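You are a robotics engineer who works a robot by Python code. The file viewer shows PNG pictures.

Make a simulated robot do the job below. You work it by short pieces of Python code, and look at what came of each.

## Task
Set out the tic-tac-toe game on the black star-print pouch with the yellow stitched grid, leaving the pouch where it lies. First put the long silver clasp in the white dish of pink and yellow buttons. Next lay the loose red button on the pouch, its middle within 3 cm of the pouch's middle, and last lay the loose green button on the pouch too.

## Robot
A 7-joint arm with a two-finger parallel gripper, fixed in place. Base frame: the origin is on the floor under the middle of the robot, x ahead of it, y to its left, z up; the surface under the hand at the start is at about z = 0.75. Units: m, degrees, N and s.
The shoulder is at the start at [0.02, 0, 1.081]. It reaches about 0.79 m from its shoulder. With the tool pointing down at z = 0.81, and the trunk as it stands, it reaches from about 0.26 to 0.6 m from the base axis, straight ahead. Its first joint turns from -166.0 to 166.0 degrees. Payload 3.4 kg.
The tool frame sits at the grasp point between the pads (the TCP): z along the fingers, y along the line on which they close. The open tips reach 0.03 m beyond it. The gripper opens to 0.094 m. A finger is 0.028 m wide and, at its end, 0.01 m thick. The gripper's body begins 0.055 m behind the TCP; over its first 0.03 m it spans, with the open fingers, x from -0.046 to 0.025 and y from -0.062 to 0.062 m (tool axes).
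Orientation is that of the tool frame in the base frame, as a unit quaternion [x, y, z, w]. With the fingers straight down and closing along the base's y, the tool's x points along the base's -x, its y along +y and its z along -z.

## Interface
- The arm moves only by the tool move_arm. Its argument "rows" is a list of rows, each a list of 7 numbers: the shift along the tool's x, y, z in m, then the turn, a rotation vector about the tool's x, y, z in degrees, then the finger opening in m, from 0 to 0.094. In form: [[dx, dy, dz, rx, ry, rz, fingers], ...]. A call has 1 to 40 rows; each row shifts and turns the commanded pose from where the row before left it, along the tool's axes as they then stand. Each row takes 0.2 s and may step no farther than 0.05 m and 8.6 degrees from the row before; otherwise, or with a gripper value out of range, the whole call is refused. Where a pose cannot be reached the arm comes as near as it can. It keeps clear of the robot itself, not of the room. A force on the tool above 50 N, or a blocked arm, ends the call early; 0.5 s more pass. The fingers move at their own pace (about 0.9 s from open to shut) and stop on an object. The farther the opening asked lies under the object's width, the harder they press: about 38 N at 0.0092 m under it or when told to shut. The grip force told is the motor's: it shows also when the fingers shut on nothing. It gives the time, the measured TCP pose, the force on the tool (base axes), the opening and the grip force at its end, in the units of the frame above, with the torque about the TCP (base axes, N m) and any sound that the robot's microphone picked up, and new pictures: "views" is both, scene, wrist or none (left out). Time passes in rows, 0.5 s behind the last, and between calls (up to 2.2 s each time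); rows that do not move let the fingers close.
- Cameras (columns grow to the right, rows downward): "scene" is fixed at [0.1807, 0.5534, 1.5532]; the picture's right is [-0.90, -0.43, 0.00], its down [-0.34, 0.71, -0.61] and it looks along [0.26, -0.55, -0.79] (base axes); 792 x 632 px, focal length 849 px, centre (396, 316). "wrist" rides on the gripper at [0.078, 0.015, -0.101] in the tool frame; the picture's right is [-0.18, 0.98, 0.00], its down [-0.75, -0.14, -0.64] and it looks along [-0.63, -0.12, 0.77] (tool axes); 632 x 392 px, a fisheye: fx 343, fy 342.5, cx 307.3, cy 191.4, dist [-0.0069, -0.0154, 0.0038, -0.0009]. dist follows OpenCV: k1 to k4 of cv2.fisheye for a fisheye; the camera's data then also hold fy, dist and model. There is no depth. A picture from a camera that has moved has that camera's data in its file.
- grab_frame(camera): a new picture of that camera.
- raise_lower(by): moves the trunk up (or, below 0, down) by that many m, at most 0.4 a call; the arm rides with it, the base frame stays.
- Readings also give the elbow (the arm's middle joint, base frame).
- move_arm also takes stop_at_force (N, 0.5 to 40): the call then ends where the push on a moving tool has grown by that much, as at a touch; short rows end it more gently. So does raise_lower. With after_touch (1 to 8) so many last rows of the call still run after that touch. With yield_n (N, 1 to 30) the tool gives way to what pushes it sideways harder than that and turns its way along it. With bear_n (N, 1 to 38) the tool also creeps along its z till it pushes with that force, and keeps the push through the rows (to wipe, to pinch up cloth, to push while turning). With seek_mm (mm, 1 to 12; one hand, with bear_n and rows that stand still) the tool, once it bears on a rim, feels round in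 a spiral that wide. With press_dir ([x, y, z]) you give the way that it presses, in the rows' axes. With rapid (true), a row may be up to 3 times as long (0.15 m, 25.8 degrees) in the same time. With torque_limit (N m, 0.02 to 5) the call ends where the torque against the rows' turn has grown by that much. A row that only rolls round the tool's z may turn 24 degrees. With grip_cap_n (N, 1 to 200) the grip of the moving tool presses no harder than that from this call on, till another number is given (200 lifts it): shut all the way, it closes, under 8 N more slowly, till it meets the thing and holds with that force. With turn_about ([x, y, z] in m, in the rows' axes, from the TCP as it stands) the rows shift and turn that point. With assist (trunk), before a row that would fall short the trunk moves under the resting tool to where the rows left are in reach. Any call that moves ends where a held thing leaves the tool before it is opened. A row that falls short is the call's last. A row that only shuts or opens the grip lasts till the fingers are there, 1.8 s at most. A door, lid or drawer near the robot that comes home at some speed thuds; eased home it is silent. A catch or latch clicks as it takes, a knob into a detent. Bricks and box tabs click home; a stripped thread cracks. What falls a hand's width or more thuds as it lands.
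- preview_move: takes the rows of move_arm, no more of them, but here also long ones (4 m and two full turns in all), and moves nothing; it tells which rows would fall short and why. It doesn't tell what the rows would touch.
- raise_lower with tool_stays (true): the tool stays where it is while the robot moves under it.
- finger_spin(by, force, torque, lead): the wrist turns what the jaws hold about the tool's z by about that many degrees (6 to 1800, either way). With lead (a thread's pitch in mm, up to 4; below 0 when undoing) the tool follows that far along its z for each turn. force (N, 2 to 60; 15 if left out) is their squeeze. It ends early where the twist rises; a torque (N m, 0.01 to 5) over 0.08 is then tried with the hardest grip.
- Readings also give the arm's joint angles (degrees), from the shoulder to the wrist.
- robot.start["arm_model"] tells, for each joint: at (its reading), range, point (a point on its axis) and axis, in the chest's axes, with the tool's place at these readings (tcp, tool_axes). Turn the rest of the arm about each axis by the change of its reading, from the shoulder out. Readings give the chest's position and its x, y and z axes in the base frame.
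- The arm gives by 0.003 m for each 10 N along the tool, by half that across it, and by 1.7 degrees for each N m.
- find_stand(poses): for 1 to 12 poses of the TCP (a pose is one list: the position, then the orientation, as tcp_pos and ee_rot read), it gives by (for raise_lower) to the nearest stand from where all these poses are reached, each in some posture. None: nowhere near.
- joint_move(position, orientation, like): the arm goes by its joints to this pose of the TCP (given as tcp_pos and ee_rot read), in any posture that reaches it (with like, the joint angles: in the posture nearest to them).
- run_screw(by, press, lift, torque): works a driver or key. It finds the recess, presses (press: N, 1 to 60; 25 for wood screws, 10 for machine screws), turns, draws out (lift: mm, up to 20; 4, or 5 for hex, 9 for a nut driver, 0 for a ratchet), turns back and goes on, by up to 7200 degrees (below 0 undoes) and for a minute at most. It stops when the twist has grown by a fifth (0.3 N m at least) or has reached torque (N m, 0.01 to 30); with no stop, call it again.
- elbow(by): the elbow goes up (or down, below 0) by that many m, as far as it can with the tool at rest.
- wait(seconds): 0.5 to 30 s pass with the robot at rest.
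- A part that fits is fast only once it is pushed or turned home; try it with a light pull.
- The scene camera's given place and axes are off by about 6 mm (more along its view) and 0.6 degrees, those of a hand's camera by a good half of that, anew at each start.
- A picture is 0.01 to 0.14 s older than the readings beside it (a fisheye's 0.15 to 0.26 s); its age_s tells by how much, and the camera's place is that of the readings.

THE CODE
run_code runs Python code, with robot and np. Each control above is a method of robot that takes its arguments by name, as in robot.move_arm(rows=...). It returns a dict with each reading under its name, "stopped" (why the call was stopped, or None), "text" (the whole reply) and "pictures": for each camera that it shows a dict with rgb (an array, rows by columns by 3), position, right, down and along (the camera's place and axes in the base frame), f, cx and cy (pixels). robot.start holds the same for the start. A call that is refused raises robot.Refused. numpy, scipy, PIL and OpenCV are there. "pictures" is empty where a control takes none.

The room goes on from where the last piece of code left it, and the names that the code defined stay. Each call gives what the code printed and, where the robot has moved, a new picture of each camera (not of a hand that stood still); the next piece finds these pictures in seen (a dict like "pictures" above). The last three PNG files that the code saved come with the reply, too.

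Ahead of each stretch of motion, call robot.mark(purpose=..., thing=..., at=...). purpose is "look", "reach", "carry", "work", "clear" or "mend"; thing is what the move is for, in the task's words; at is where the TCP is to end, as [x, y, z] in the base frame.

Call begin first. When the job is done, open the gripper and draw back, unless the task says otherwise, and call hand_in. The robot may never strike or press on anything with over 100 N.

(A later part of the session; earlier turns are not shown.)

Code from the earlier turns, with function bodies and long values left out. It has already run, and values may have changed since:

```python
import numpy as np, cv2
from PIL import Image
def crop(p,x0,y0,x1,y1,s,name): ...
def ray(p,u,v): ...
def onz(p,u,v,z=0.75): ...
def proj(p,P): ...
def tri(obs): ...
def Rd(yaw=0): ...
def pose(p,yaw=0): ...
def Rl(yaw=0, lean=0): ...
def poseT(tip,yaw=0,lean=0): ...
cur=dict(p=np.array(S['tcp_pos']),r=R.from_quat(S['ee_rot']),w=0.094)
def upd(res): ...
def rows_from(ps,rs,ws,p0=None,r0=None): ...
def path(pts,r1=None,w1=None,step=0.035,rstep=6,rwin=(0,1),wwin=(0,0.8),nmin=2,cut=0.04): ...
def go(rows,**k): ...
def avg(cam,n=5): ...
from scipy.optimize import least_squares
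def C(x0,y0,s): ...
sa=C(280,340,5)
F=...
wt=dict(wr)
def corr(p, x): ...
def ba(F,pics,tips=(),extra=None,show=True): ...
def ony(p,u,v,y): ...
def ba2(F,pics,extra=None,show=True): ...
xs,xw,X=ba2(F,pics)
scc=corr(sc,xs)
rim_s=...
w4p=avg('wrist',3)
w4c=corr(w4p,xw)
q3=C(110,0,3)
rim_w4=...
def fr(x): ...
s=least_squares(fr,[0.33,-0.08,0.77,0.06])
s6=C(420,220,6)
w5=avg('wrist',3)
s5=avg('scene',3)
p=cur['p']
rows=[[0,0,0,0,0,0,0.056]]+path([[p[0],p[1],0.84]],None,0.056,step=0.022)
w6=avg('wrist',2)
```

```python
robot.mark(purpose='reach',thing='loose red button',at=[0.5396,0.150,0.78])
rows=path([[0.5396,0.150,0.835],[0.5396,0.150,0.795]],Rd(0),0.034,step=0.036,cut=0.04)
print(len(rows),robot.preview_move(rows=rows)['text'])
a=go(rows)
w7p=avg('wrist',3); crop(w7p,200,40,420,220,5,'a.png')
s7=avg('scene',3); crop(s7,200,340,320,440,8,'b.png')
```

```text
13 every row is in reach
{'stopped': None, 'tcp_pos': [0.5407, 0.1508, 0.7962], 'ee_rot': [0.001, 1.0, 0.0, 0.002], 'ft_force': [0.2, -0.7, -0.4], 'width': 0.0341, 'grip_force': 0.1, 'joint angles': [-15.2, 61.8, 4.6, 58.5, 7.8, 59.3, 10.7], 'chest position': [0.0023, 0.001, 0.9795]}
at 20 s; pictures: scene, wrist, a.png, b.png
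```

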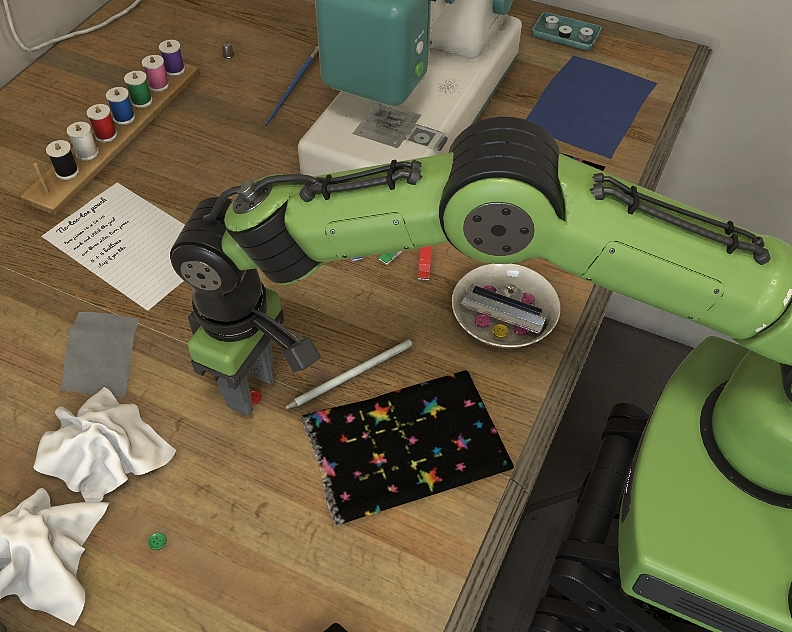

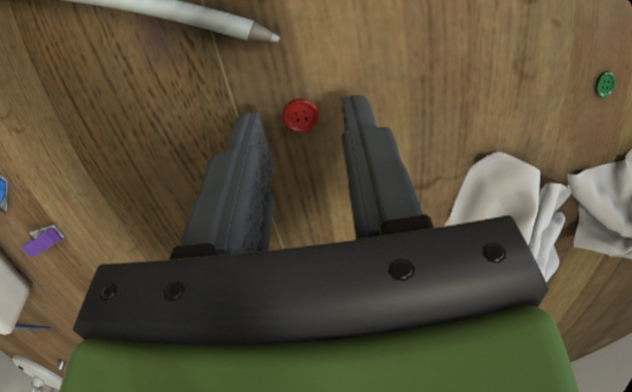

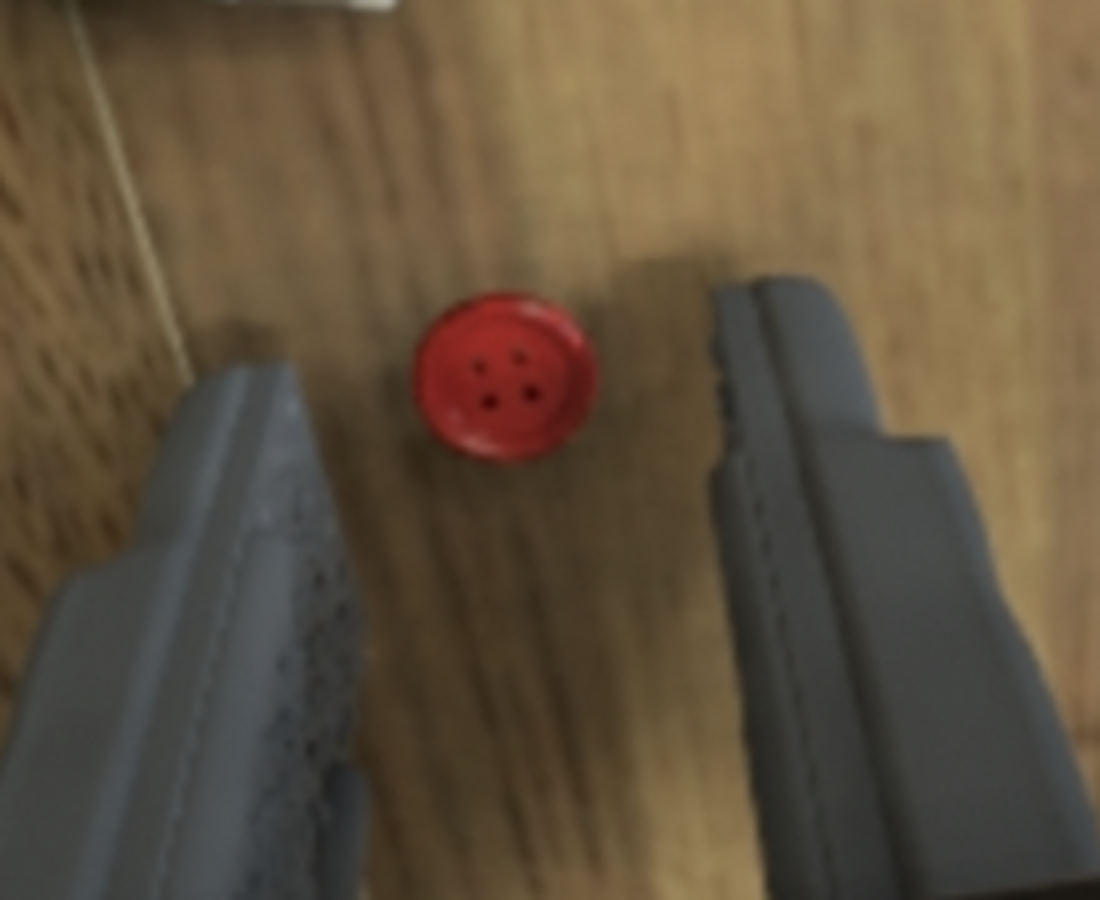

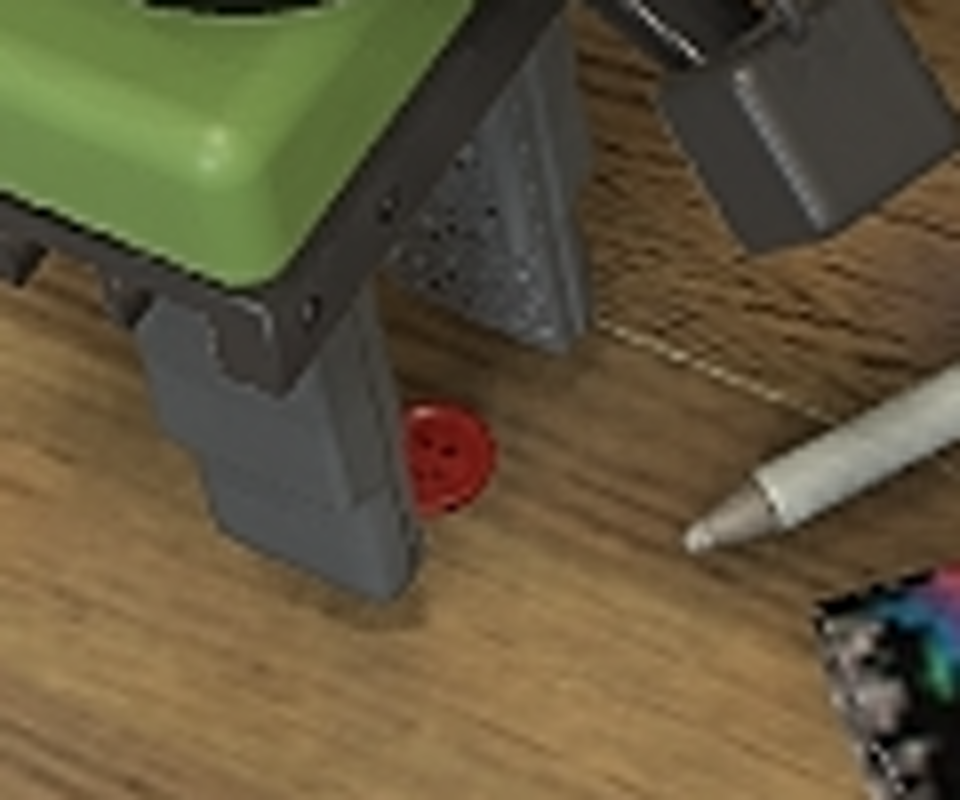

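```python
def blob(p,uv,col,rad=25):
    im=p['rgb'].astype(float); u,v=int(uv[0]),int(uv[1])
    x0,y0=max(0,u-rad),max(0,v-rad); sub=im[y0:v+rad,x0:u+rad]
    sub=cv2.resize(sub,None,fx=4,fy=4,interpolation=cv2.INTER_CUBIC)
    r,g,b=sub[...,0],sub[...,1],sub[...,2]
    m=(r>1.9*g+5)&(r>50) if col=='red' else (g>1.1*r)&(g>1.1*b)&(g>30)
    cs,_=cv2.findContours(m.astype(np.uint8),cv2.RETR_EXTERNAL,cv2.CHAIN_APPROX_NONE)
    c=max(cs,key=cv2.contourArea); e=cv2.fitEllipse(cv2.convexHull(c))
    return C(x0,y0,4)(*e[0]),np.array(e[1])/4
w7c=corr(w7p,xw)
uvr,er=blob(w7p,(301,115),'red'); uvg,eg=blob(w7p,(605,84),'green')
print(uvr,er,uvg,eg)
print('red',onz(w7c,*uvr,0.752),tri([(w7c,*uvr),(scc,*F['red']['sc'])]))
print('green',onz(w7c,*uvg,0.752),tri([(w7c,*uvg),(scc,*F['green']['sc'])]))
print('dia',np.linalg.norm(onz(w7c,*uvr,0.752)-w7c['position'])*er/343)
print('tool frame',cur['r'].inv().apply(onz(w7c,*uvr,0.752)-cur['p']))
```

```text
(300.2820110321045, 115.27702903747559) [33.7988 36.9416] (604.950891494751, 84.33688163757324) [18.3472 27.1902]
red [0.5395 0.1512 0.752 ] (array([0.5384, 0.1514, 0.7548]), [np.float64(0.0002609453340950818), np.float64(0.0002609453340947852)])
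green [0.538  0.3315 0.752 ] (array([0.539 , 0.3339, 0.7499]), [np.float64(2.8675058792630865e-05), np.float64(2.8675058792714616e-05)])
dia [0.0159 0.0173]
tool frame [0.0013 0.0004 0.0442]
at 20 s; pictures: none, as the robot has not moved
```

```python
rows=[[0.0005,0.0002,0.004,0,0,0,0.034]]*3+[[0,0,0.001,0,0,0,0.034]]*10
a=go(rows,stop_at_force=2.5)
w8=avg('wrist',2); crop(w8,200,40,420,220,5,'a.png')
```

```text
{'stopped': "stopped in row 11: the force on the tool changed by as much as was asked; the commanded pose now lies on the row's line, as far along as the tool got", 'tcp_pos': [0.5394, 0.15, 0.7801], 'ee_rot': [0.001, 1.0, -0.001, 0.002], 'ft_force': [0.2, -1.4, 1.6], 'width': 0.0341, 'grip_force': 0.4, 'joint angles': [-15.1, 63.3, 4.7, 58.9, 7.7, 57.3, 10.8], 'chest position': [0.0021, 0.0009, 0.9795]}
at 23 s; pictures: scene, wrist, a.png
```

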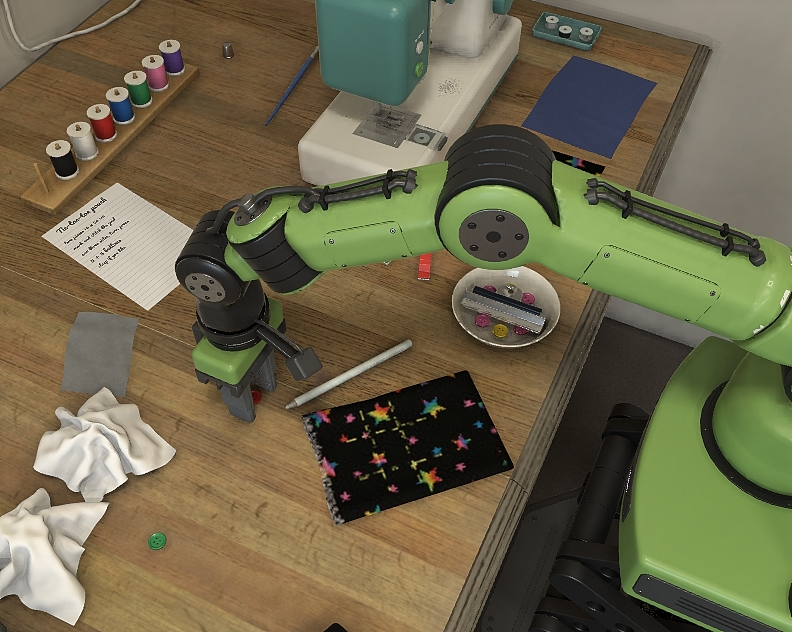

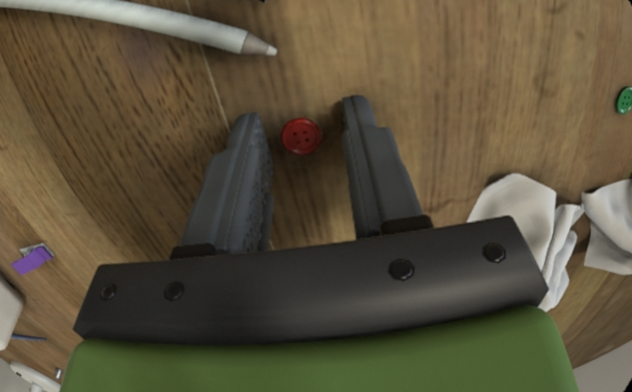

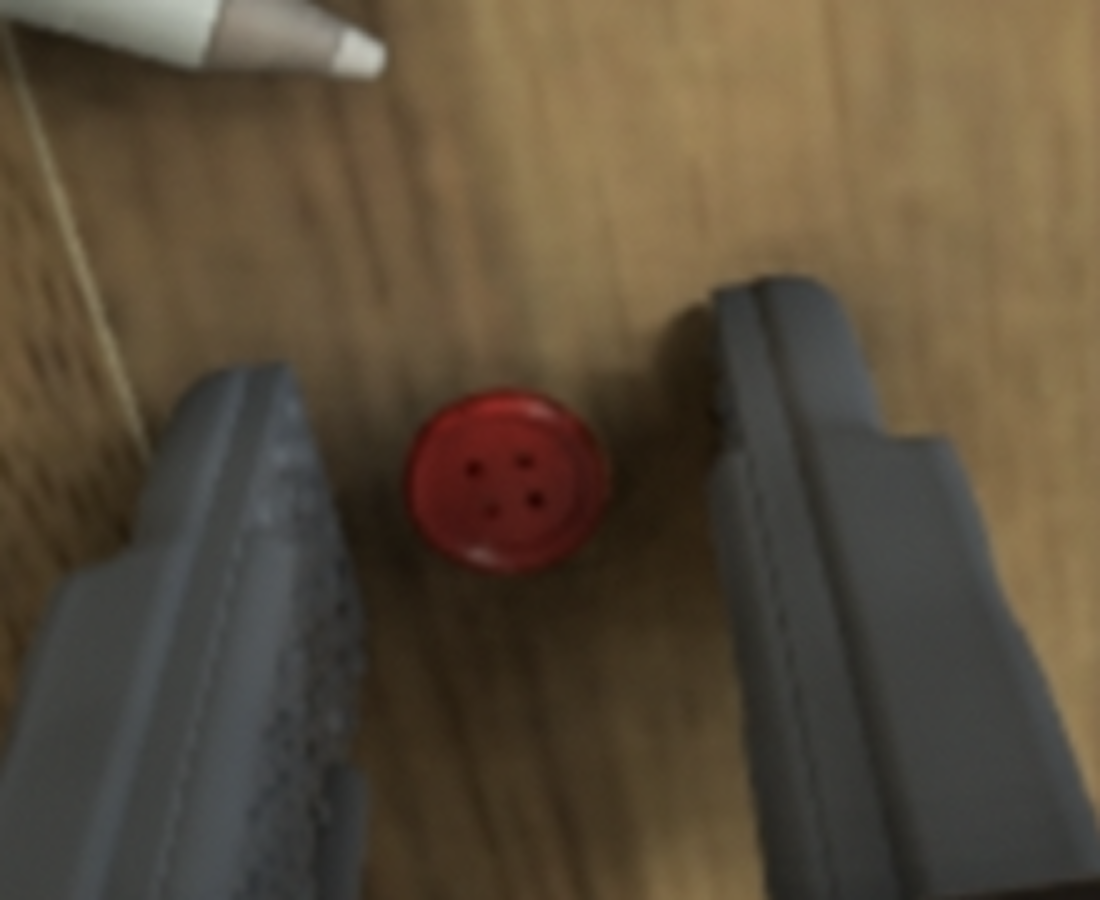

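```python
a=go([[0,0,-0.0004,0,0,0,0.034],[0,0,0,0,0,0,0.0]],grip_cap_n=12)
w9=avg('wrist',2); crop(w9,200,40,420,220,5,'a.png')
```

```text
{'stopped': None, 'tcp_pos': [0.5395, 0.1507, 0.7808], 'ee_rot': [0.001, 1.0, -0.002, 0.001], 'ft_force': [-0.9, -0.2, 1.1], 'width': 0.0167, 'grip_force': 11.5, 'joint angles': [-15.4, 63.4, 4.5, 58.5, 7.9, 57.7, 10.8], 'chest position': [0.0021, 0.0009, 0.9795]}
at 25 s; pictures: scene, wrist, a.png
```

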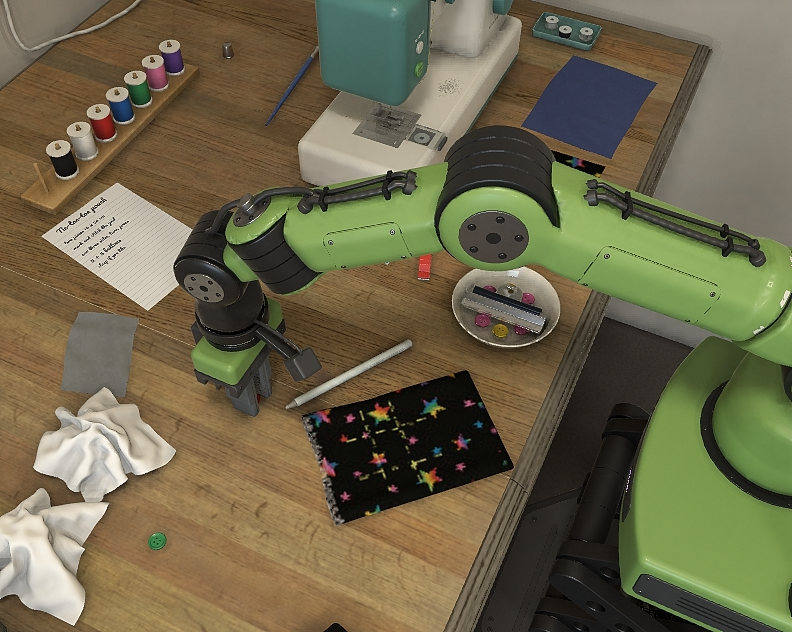

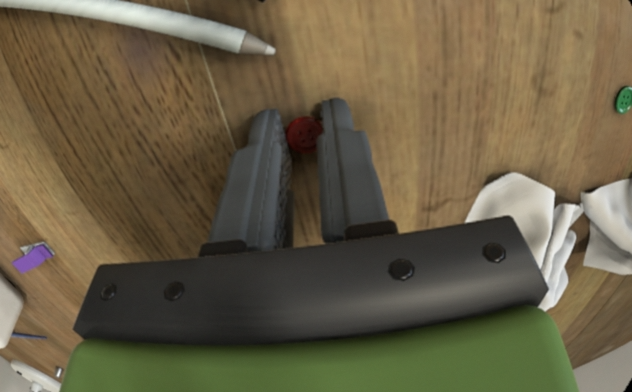

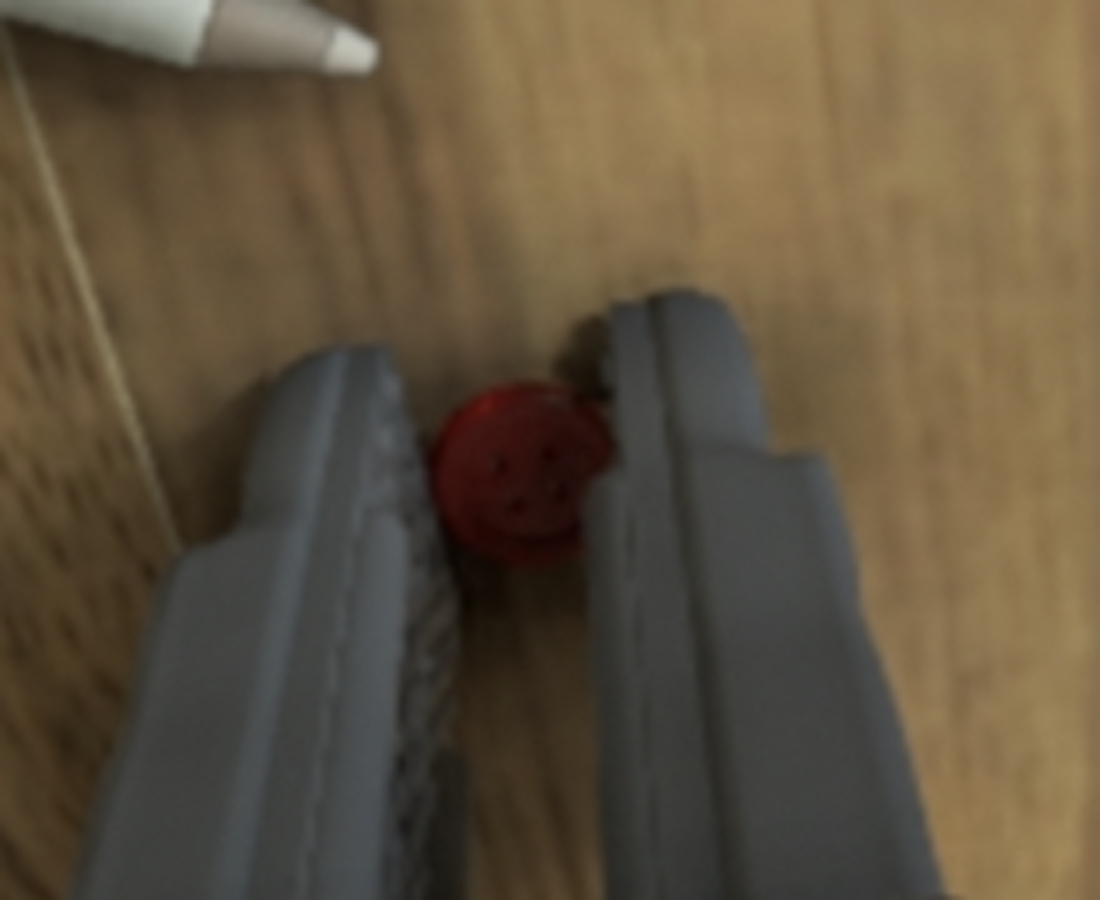

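```python
s9p=avg('scene',5)
def ortho(p,x0,x1,y0,y1,z,res=0.00025):
    xsg=np.arange(x1,x0,-res); ysg=np.arange(y1,y0,-res)
    Xg,Yg=np.meshgrid(xsg,ysg,indexing='ij')
    Q=np.stack([Xg,Yg,np.full_like(Xg,z)],-1)-p['position']
    u=p['cx']+p['f']*(Q@p['right'])/(Q@p['along']); v=p['cy']+p['f']*(Q@p['down'])/(Q@p['along'])
    im=cv2.remap(p['rgb'],u.astype(np.float32),v.astype(np.float32),cv2.INTER_CUBIC)
    return im,(lambda P:(int((y1-P[1])/res),int((x1-P[0])/res))),(lambda c,r:(x1-r*res,y1-c*res))
im,topx,toxy=ortho(corr(s9p,xs),0.23,0.50,0.0,0.27,0.752)
g=cv2.cvtColor(im,cv2.COLOR_RGB2GRAY); m=(cv2.GaussianBlur(g,(9,9),0)<45).astype(np.uint8)
m=cv2.morphologyEx(m,cv2.MORPH_OPEN,np.ones((15,15),np.uint8))
PC=[onz(scc,*uv,0.752) for uv in (sa(106,381),sa(935,150),sa(1168,637),sa(283,922))]
pc=np.mean(PC,0); print(pc)
im=im.copy()
for P in PC: cv2.circle(im,topx(P),6,(0,255,255),2)
cv2.circle(im,topx(pc),120,(255,255,255),1); cv2.circle(im,topx(pc),4,(255,255,255),-1)
Image.fromarray(im).save('a.png')
```

```text
[0.3651 0.128  0.752 ]
at 25 s; pictures: a.png
```

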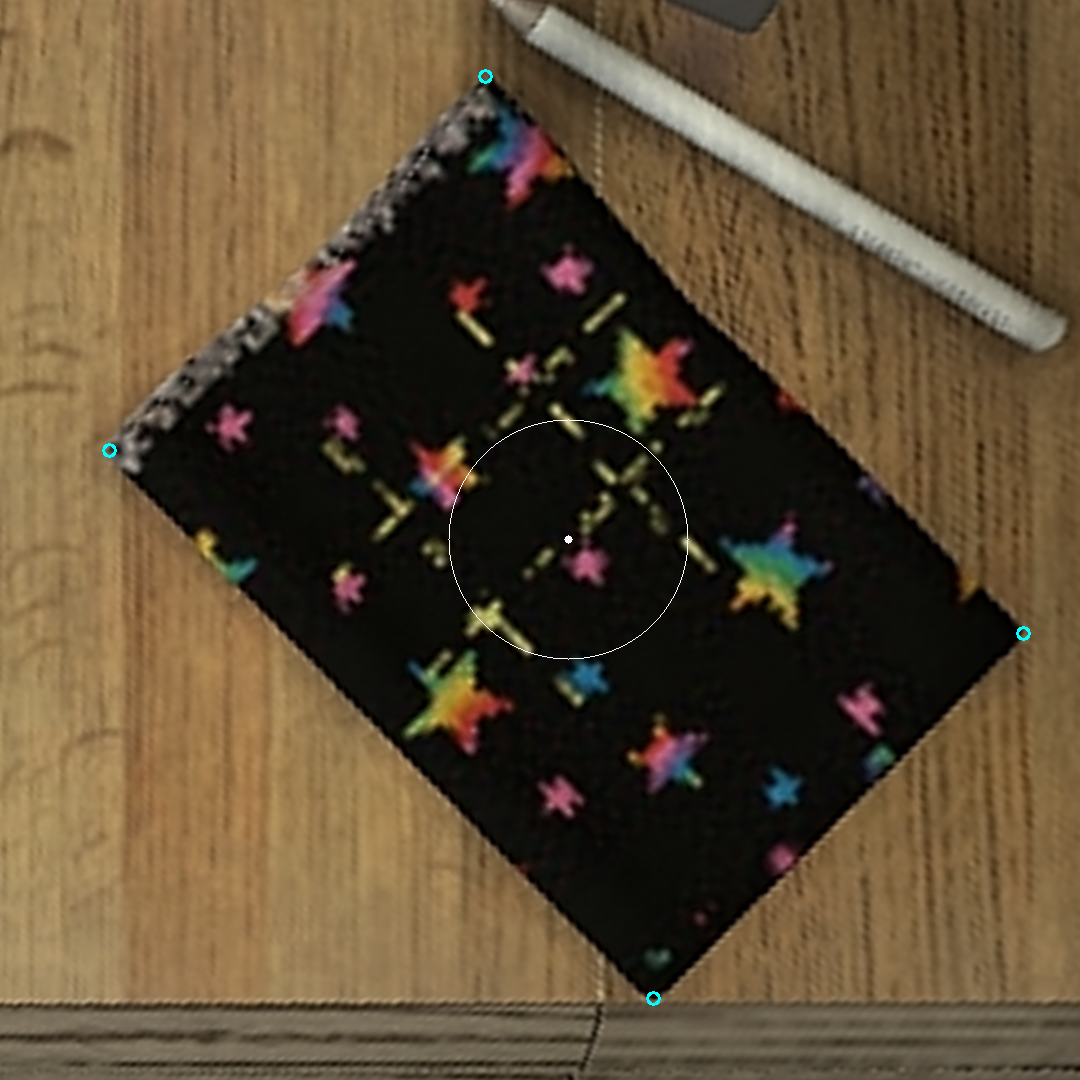

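```python
tr=np.array([0.3705,0.1347])
robot.mark(purpose='carry',thing='loose red button',at=[tr[0],tr[1],0.783])
p=cur['p']
rows=path([[p[0],p[1],0.82],[tr[0],tr[1],0.82],[tr[0],tr[1],0.790]],Rd(0),0.0,step=0.028,cut=0.03)
print(len(rows),robot.preview_move(rows=rows)['text'])
a=go(rows)
w10=avg('wrist',2); crop(w10,200,40,420,220,5,'a.png')
```

```text
11 every row is in reach
{'stopped': None, 'tcp_pos': [0.3702, 0.1355, 0.7886], 'ee_rot': [0.001, 1.0, 0.001, 0.001], 'ft_force': [0.0, 0.6, 0.1], 'width': 0.017, 'grip_force': 10.9, 'joint angles': [-14.1, 39.2, 11.0, 114.9, 7.5, 25.9, 19.4], 'chest position': [0.0018, 0.0013, 0.9793]}
at 28 s; pictures: scene, wrist, a.png
```

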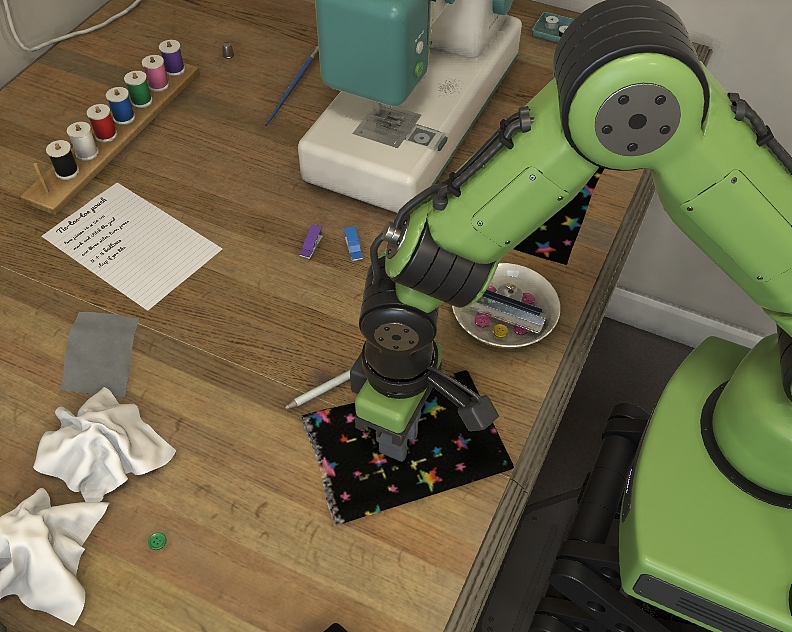

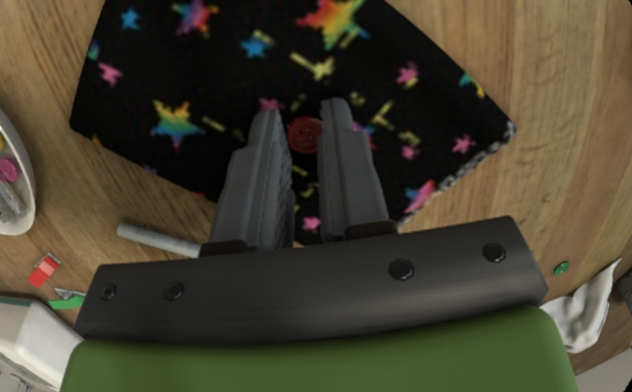

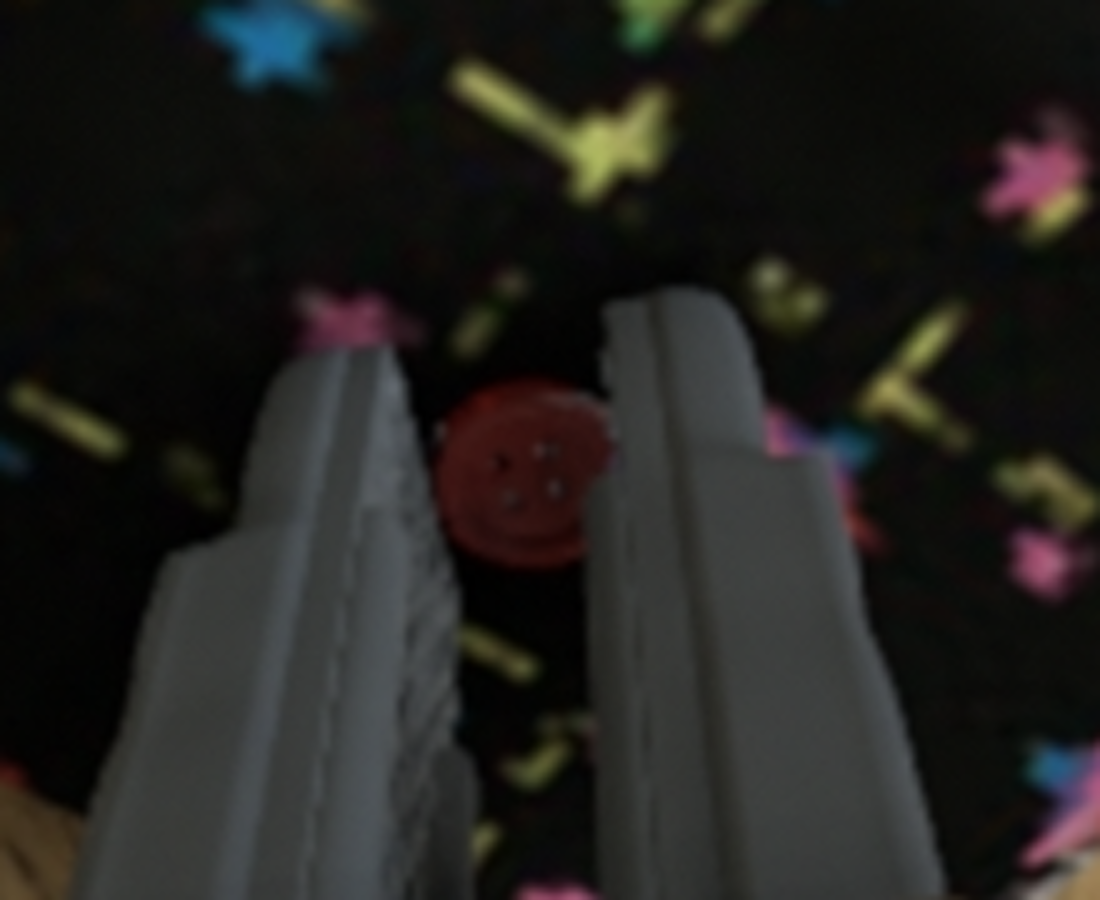

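```python
a=go([[0,0,0.001,0,0,0,0]]*9,stop_at_force=2.0)
G=np.array([0.5385,0.3335,0.75])
yawg=np.degrees(np.arctan2(G[1],G[0]-0.02)); print(yawg)
def tcp_for(corner,yaw,lean):   # TCP for which the lower tip corner is at 'corner'
    r=Rl(yaw,lean); return np.array(corner)-r.apply([0.0137,0,0.03]),r
rad=np.array([np.cos(np.radians(yawg)),np.sin(np.radians(yawg)),0])
for lean in (8,9,10,11,12,13,14,16):
    P,r=tcp_for(G-rad*0.004,yawg,lean)
    rows=rows_from([P+[0,0,0.03],P+[0,0,0.015],P],[r]*3,[0.03]*3)
    print(lean,P,robot.preview_move(rows=rows)['text'][:200])
```

```text
{'stopped': "stopped in row 9: the force on the tool changed by as much as was asked; the commanded pose now lies on the row's line, as far along as the tool got", 'tcp_pos': [0.3733, 0.1363, 0.7816], 'ee_rot': [0.001, 1.0, 0.001, 0.001], 'ft_force': [0.3, -0.8, 0.4], 'width': 0.017, 'grip_force': 11.0, 'joint angles': [-14.1, 40.4, 10.9, 114.6, 7.6, 25.1, 19.3], 'chest position': [0.0017, 0.0012, 0.9793]}
32.74918655142617
8 [0.543  0.3364 0.7816] would fall short: row 1, 2, 3 (row 1: the arm is stretched; short by 0.008 m and 1.0 degrees; no clear posture reaches the last pose from here; it does with the tool turned by [8.0, -13.0, 0.0] degree
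9 [0.5426 0.3361 0.7818] every row is in reach
10 [0.5421 0.3358 0.7819] every row is in reach
11 [0.5416 0.3355 0.7821] every row is in reach
12 [0.5412 0.3352 0.7822] every row is in reach
13 [0.5407 0.3349 0.7823] every row is in reach
14 [0.5402 0.3346 0.7824] every row is in reach
16 [0.5393 0.334  0.7826] every row is in reach
at 30 s; pictures: scene, wrist
```

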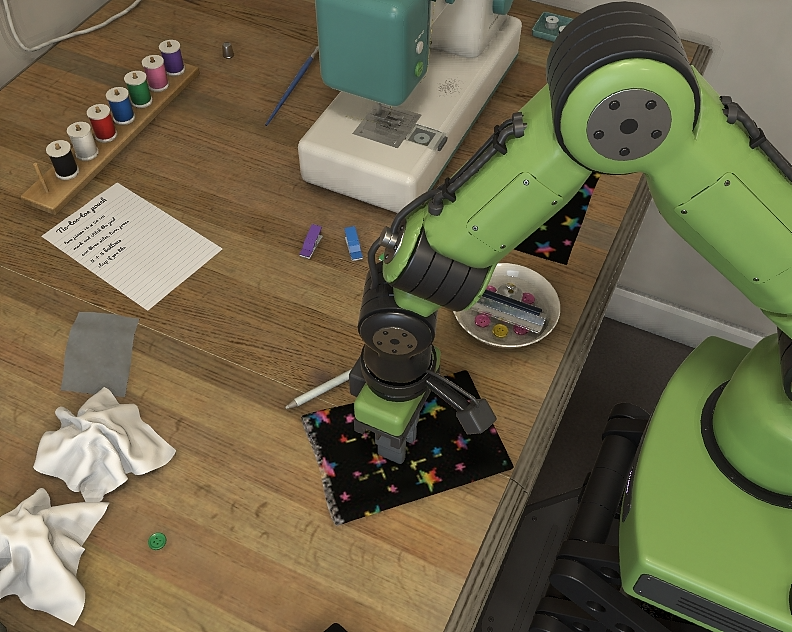

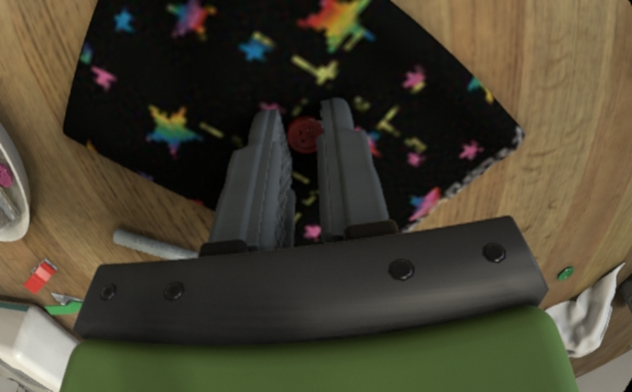

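```python
p=cur['p']
robot.mark(purpose='clear',thing='loose red button',at=[p[0],p[1],0.815])
rows=[[0,0,-0.0005,0,0,0,0.03]]
cur['w']=0.03
rows+=path([[p[0],p[1],0.815]],None,0.032,step=0.02)
a=go(rows)
w11=avg('wrist',2); crop(w11,160,0,460,220,4,'a.png')
uv,_=blob(w11,(298,95),'red',28); print('red at',onz(corr(w11,xw),*uv,0.754))
lean=11
Pg,rg=tcp_for(G-rad*0.004,yawg,lean)
rows=path([Pg-rad*0.012+[0,0,0.045],Pg+[0,0,0.014]],rg,0.034,step=0.034,cut=0.04,rwin=(0,0.85))
print(len(rows),robot.preview_move(rows=rows)['text'])
```

```text
{'stopped': None, 'tcp_pos': [0.3709, 0.1346, 0.8159], 'ee_rot': [0.001, 1.0, 0.002, 0.003], 'ft_force': [1.3, 0.0, 0.1], 'width': 0.0318, 'grip_force': 0.1, 'joint angles': [-13.8, 35.1, 11.3, 114.6, 7.4, 30.1, 19.4], 'chest position': [0.0017, 0.0012, 0.9793]}
red at [0.3735 0.1356 0.754 ]
12 every row is in reach
at 32 s; pictures: scene, wrist, a.png
```

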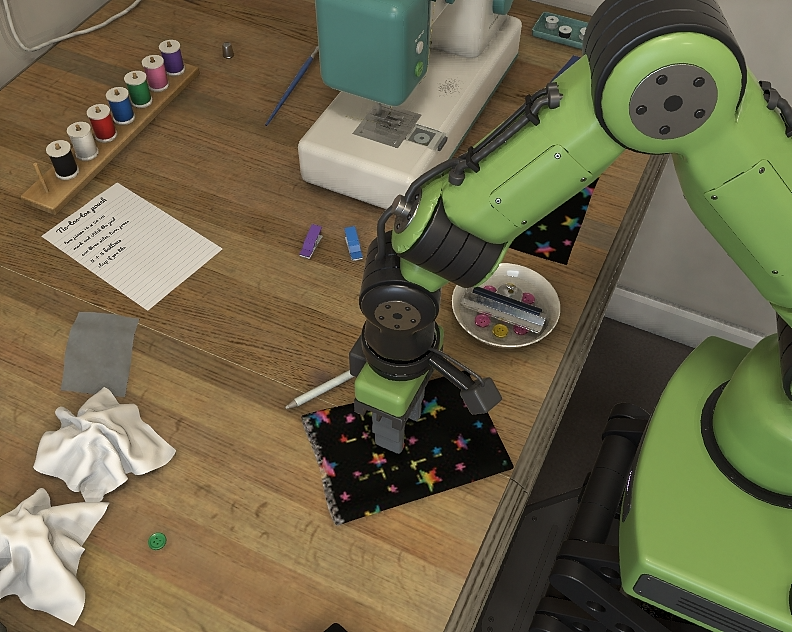

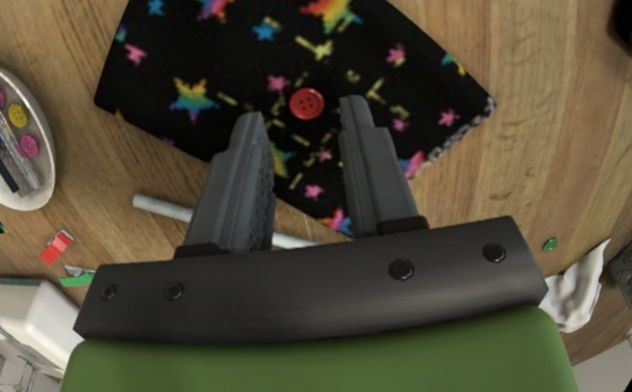

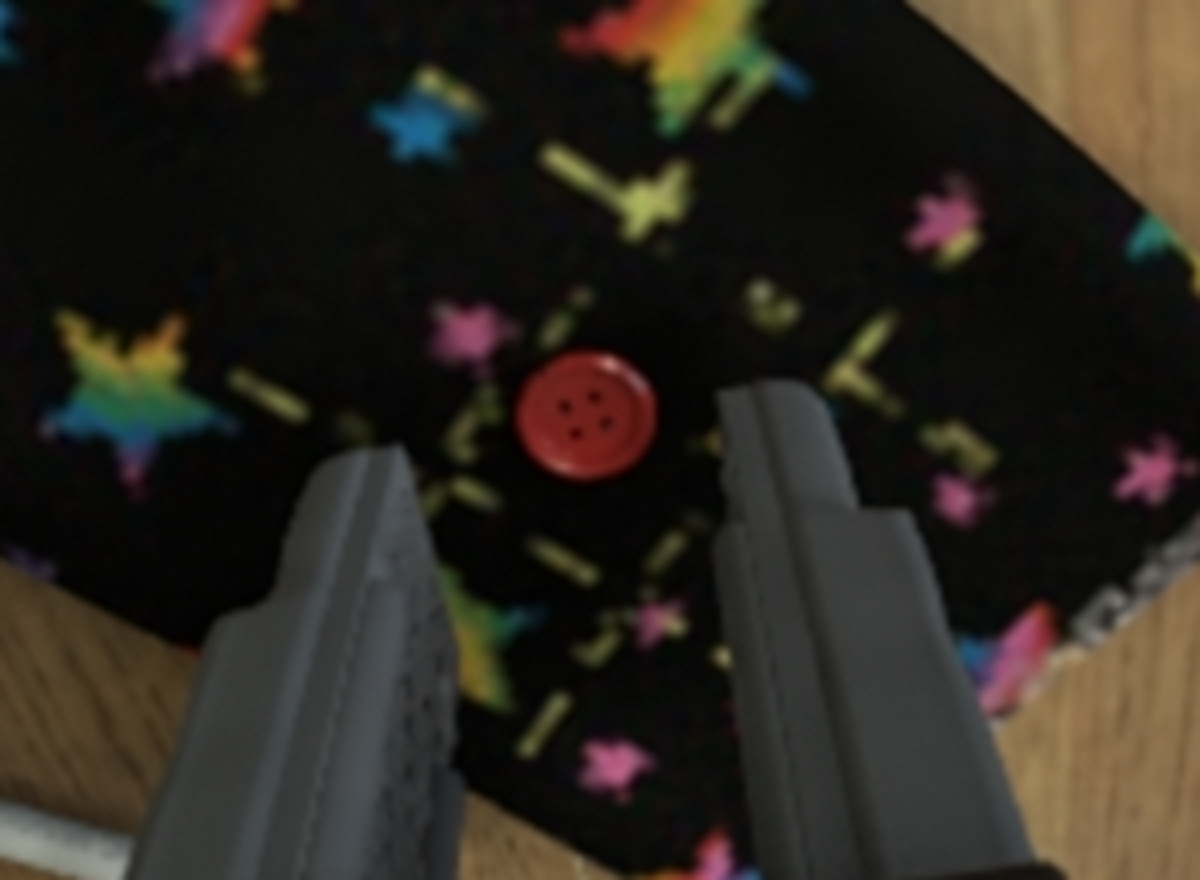

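```python
robot.mark(purpose='reach',thing='loose green button',at=[float(x) for x in Pg])
a=go(rows)
w12=avg('wrist',3); crop(w12,200,30,420,210,5,'a.png')
s12=avg('scene',3); crop(s12,90,470,220,590,8,'b.png')
w12c=corr(w12,xw)
uv,e=blob(w12,proj(w12c,G+[0,0,0.002]),'green',30); print(uv,e)
Gm=onz(w12c,*uv,0.752); print(Gm,tri([(w12c,*uv),(scc,*F['green']['sc'])]))
print('corner',cur['p']+cur['r'].apply([0.0137,0,0.03]), 'tool axes',cur['r'].as_matrix())
print('dia',np.linalg.norm(Gm-w12c['position'])*e/343)
```

```text
{'stopped': None, 'tcp_pos': [0.5413, 0.3374, 0.794], 'ee_rot': [-0.283, 0.954, 0.026, 0.091], 'ft_force': [-0.2, -0.1, 0.5], 'width': 0.0388, 'grip_force': 0.0, 'joint angles': [-33.2, 77.5, 2.0, 24.2, 5.2, 67.3, -4.6], 'chest position': [0.0021, 0.0017, 0.9799]}
(295.8585891723633, 95.1982536315918) [33.7505 41.0502]
[0.5371 0.3352 0.752 ] (array([0.5371, 0.3349, 0.7529]), [np.float64(0.0005202524382273434), np.float64(0.0005202524382275024)])
corner [0.5348 0.3331 0.762 ] tool axes [[-0.8231 -0.5452  0.159 ]
 [-0.5357  0.8383  0.1012]
 [-0.1885 -0.0019 -0.9821]]
dia [0.015  0.0183]
at 35 s; pictures: scene, wrist, a.png, b.png
```

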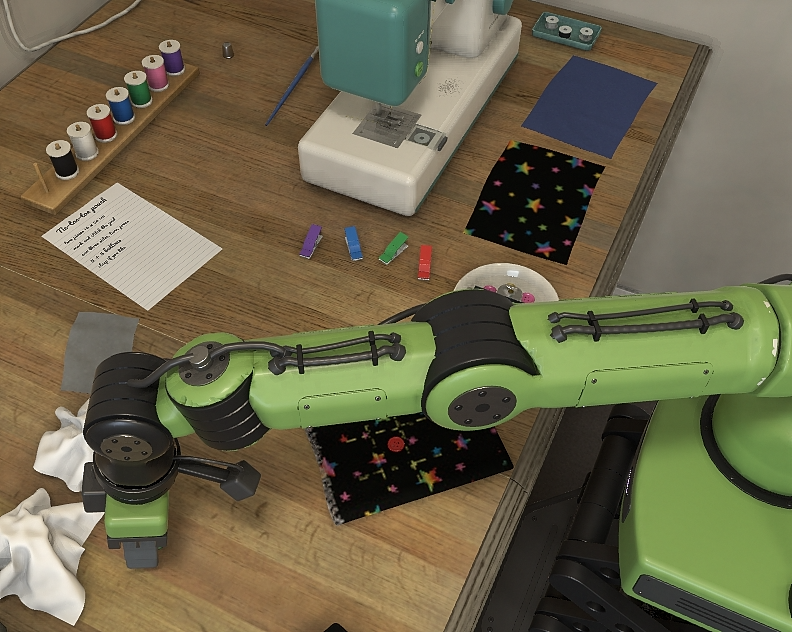

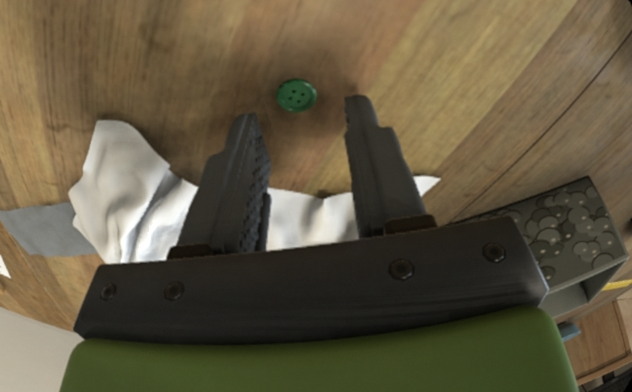

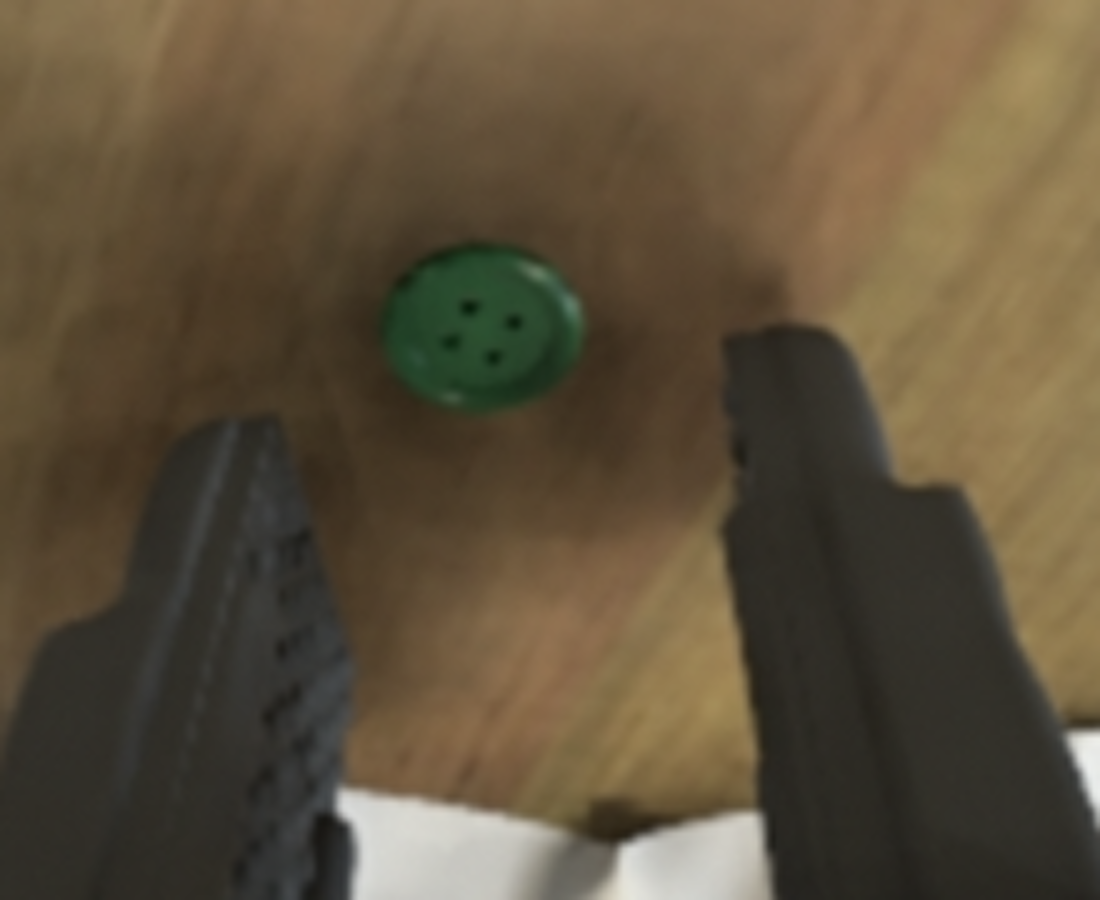

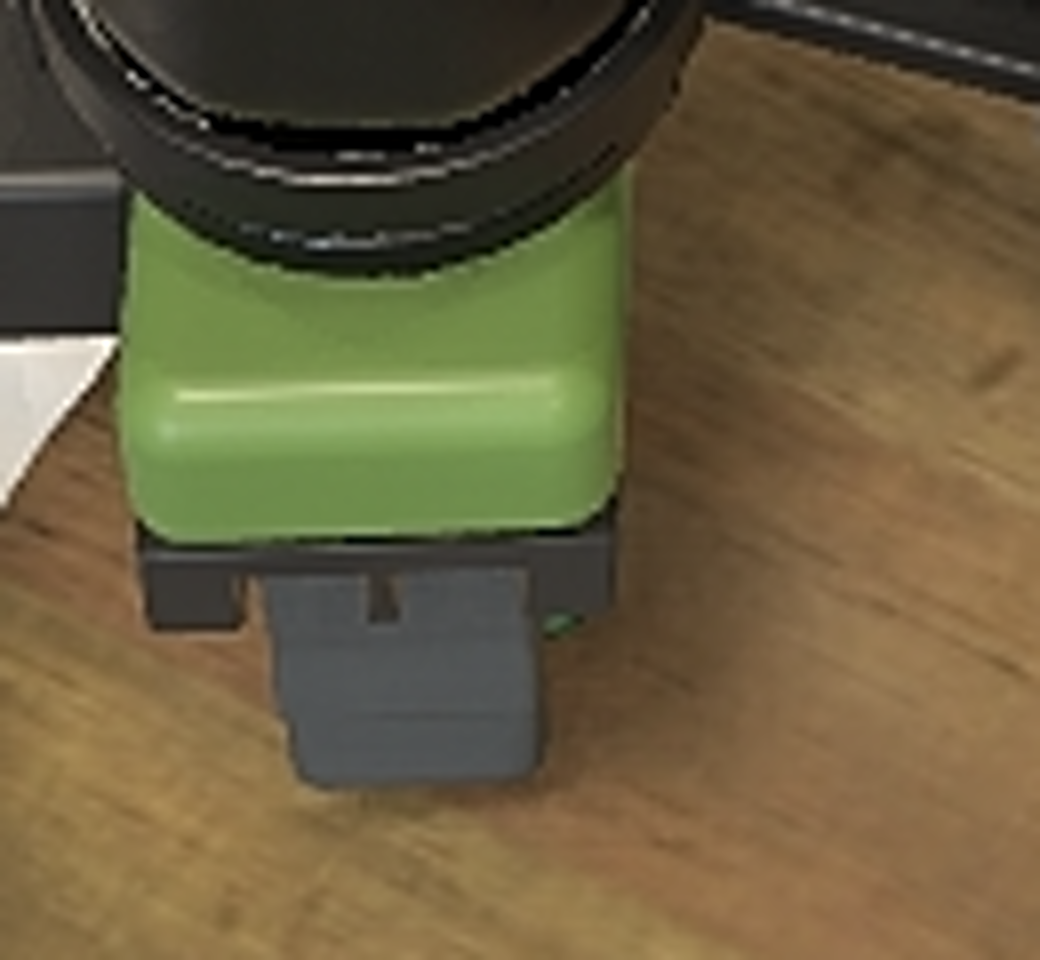

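```python
p=cur['p']; ps=[]
q=p.copy()
for dz,dr in [(0.0035,-0.0005),(0.0035,-0.0005)]+[(0.001,0)]*11:
    q=q+rad*dr-[0,0,dz]; ps.append(q)
rows=rows_from(ps,[cur['r']]*len(ps),[0.034]*len(ps))
a=go(rows,stop_at_force=2.5)
w13=avg('wrist',3); crop(w13,200,30,420,210,5,'a.png')
w13c=corr(w13,xw)
uv,e=blob(w13,proj(w13c,Gm),'green',30); print(uv,e)
Gm2=onz(w13c,*uv,0.752); print(Gm2,'tool',cur['r'].inv().apply(Gm2-cur['p']))
print('corner',cur['p']+cur['r'].apply([0.0137,0,0.03]))
```

```text
{'stopped': "stopped in row 11: the force on the tool changed by as much as was asked; the commanded pose now lies on the row's line, as far along as the tool got", 'tcp_pos': [0.5397, 0.3367, 0.7826], 'ee_rot': [-0.283, 0.955, 0.025, 0.089], 'ft_force': [0.5, 0.7, 0.7], 'width': 0.0386, 'grip_force': 0.0, 'joint angles': [-33.0, 77.6, 2.3, 26.6, 5.5, 64.9, -4.8], 'chest position': [0.0021, 0.0017, 0.9799]}
(298.54069900512695, 115.80683517456055) [35.402  42.3279]
[0.5389 0.3357 0.752 ] tool [ 0.0068 -0.0003  0.0299]
corner [0.5331 0.3323 0.7506]
at 38 s; pictures: scene, wrist, a.png
```

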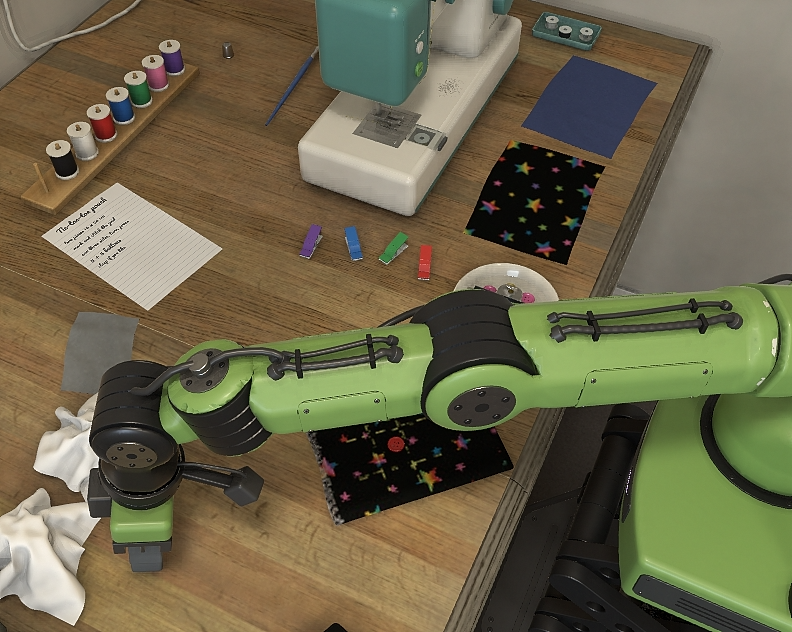

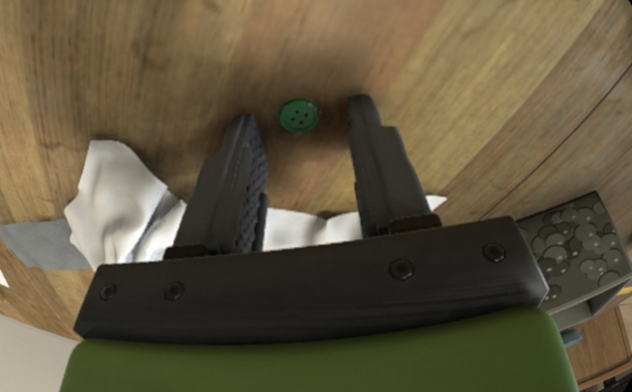

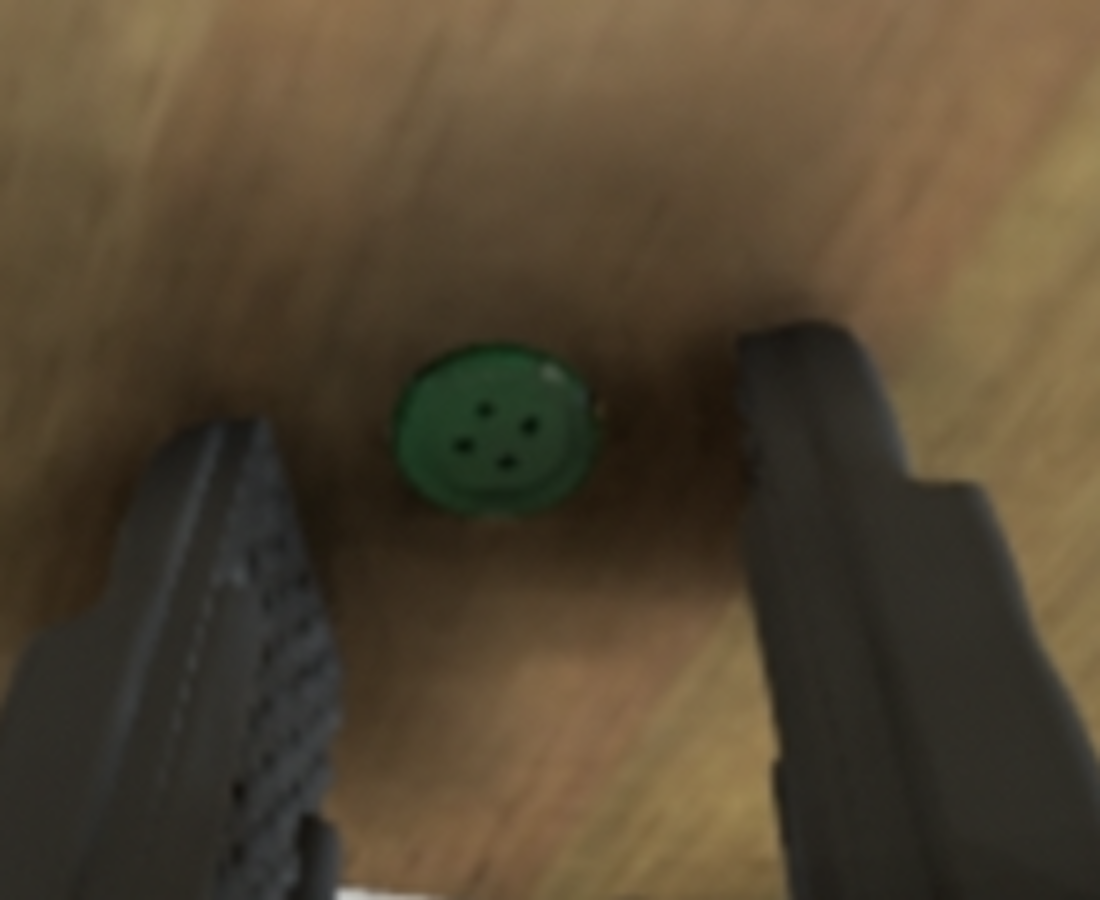

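```python
wtc=corr(wt,xw); q5=C(200,30,5)
for sy,uv_ in ((-1,q5(265,418)),(1,q5(742,338))):
    print(proj(wtc,[0.0137,sy*0.0202,0.03]),proj(wtc,[0.0137,sy*0.0202,0.0288]),uv_)
# button centre, 1.3 mm above the table that the corner touches, in the tool frame
up=cur['r'].inv().apply([0,0,1]); c0=np.array([0.0137,0,0.03])
o,d=ray(wtc,*uv)
for h in (0.001,0.0015,0.002):
    t=((c0+up*h-o)@up)/(d@up); print(h,o+d*t)
uvr2,_=blob(w8,(301,136),'red',28); o,d=ray(wtc,*uvr2); print('red was',o+d*(0.0285-o[2])/d[2])
print(w13['position'],cur['p']+cur['r'].apply(wt['position']))
```

```text
[252.1648 111.5758] [251.7937 112.8431] (252.6, 113.2)
[347.1317  95.2932] [347.4442  96.4658] (348.0, 97.2)
0.001 [ 0.0077 -0.0013  0.0301]
0.0015 [ 0.008  -0.0013  0.0295]
0.002 [ 0.0083 -0.0012  0.029 ]
red was [-0.0013 -0.0022  0.0285]
[0.4527 0.2971 0.8681] [0.4523 0.2958 0.8682]
at 38 s; pictures: none, as the robot has not moved
```

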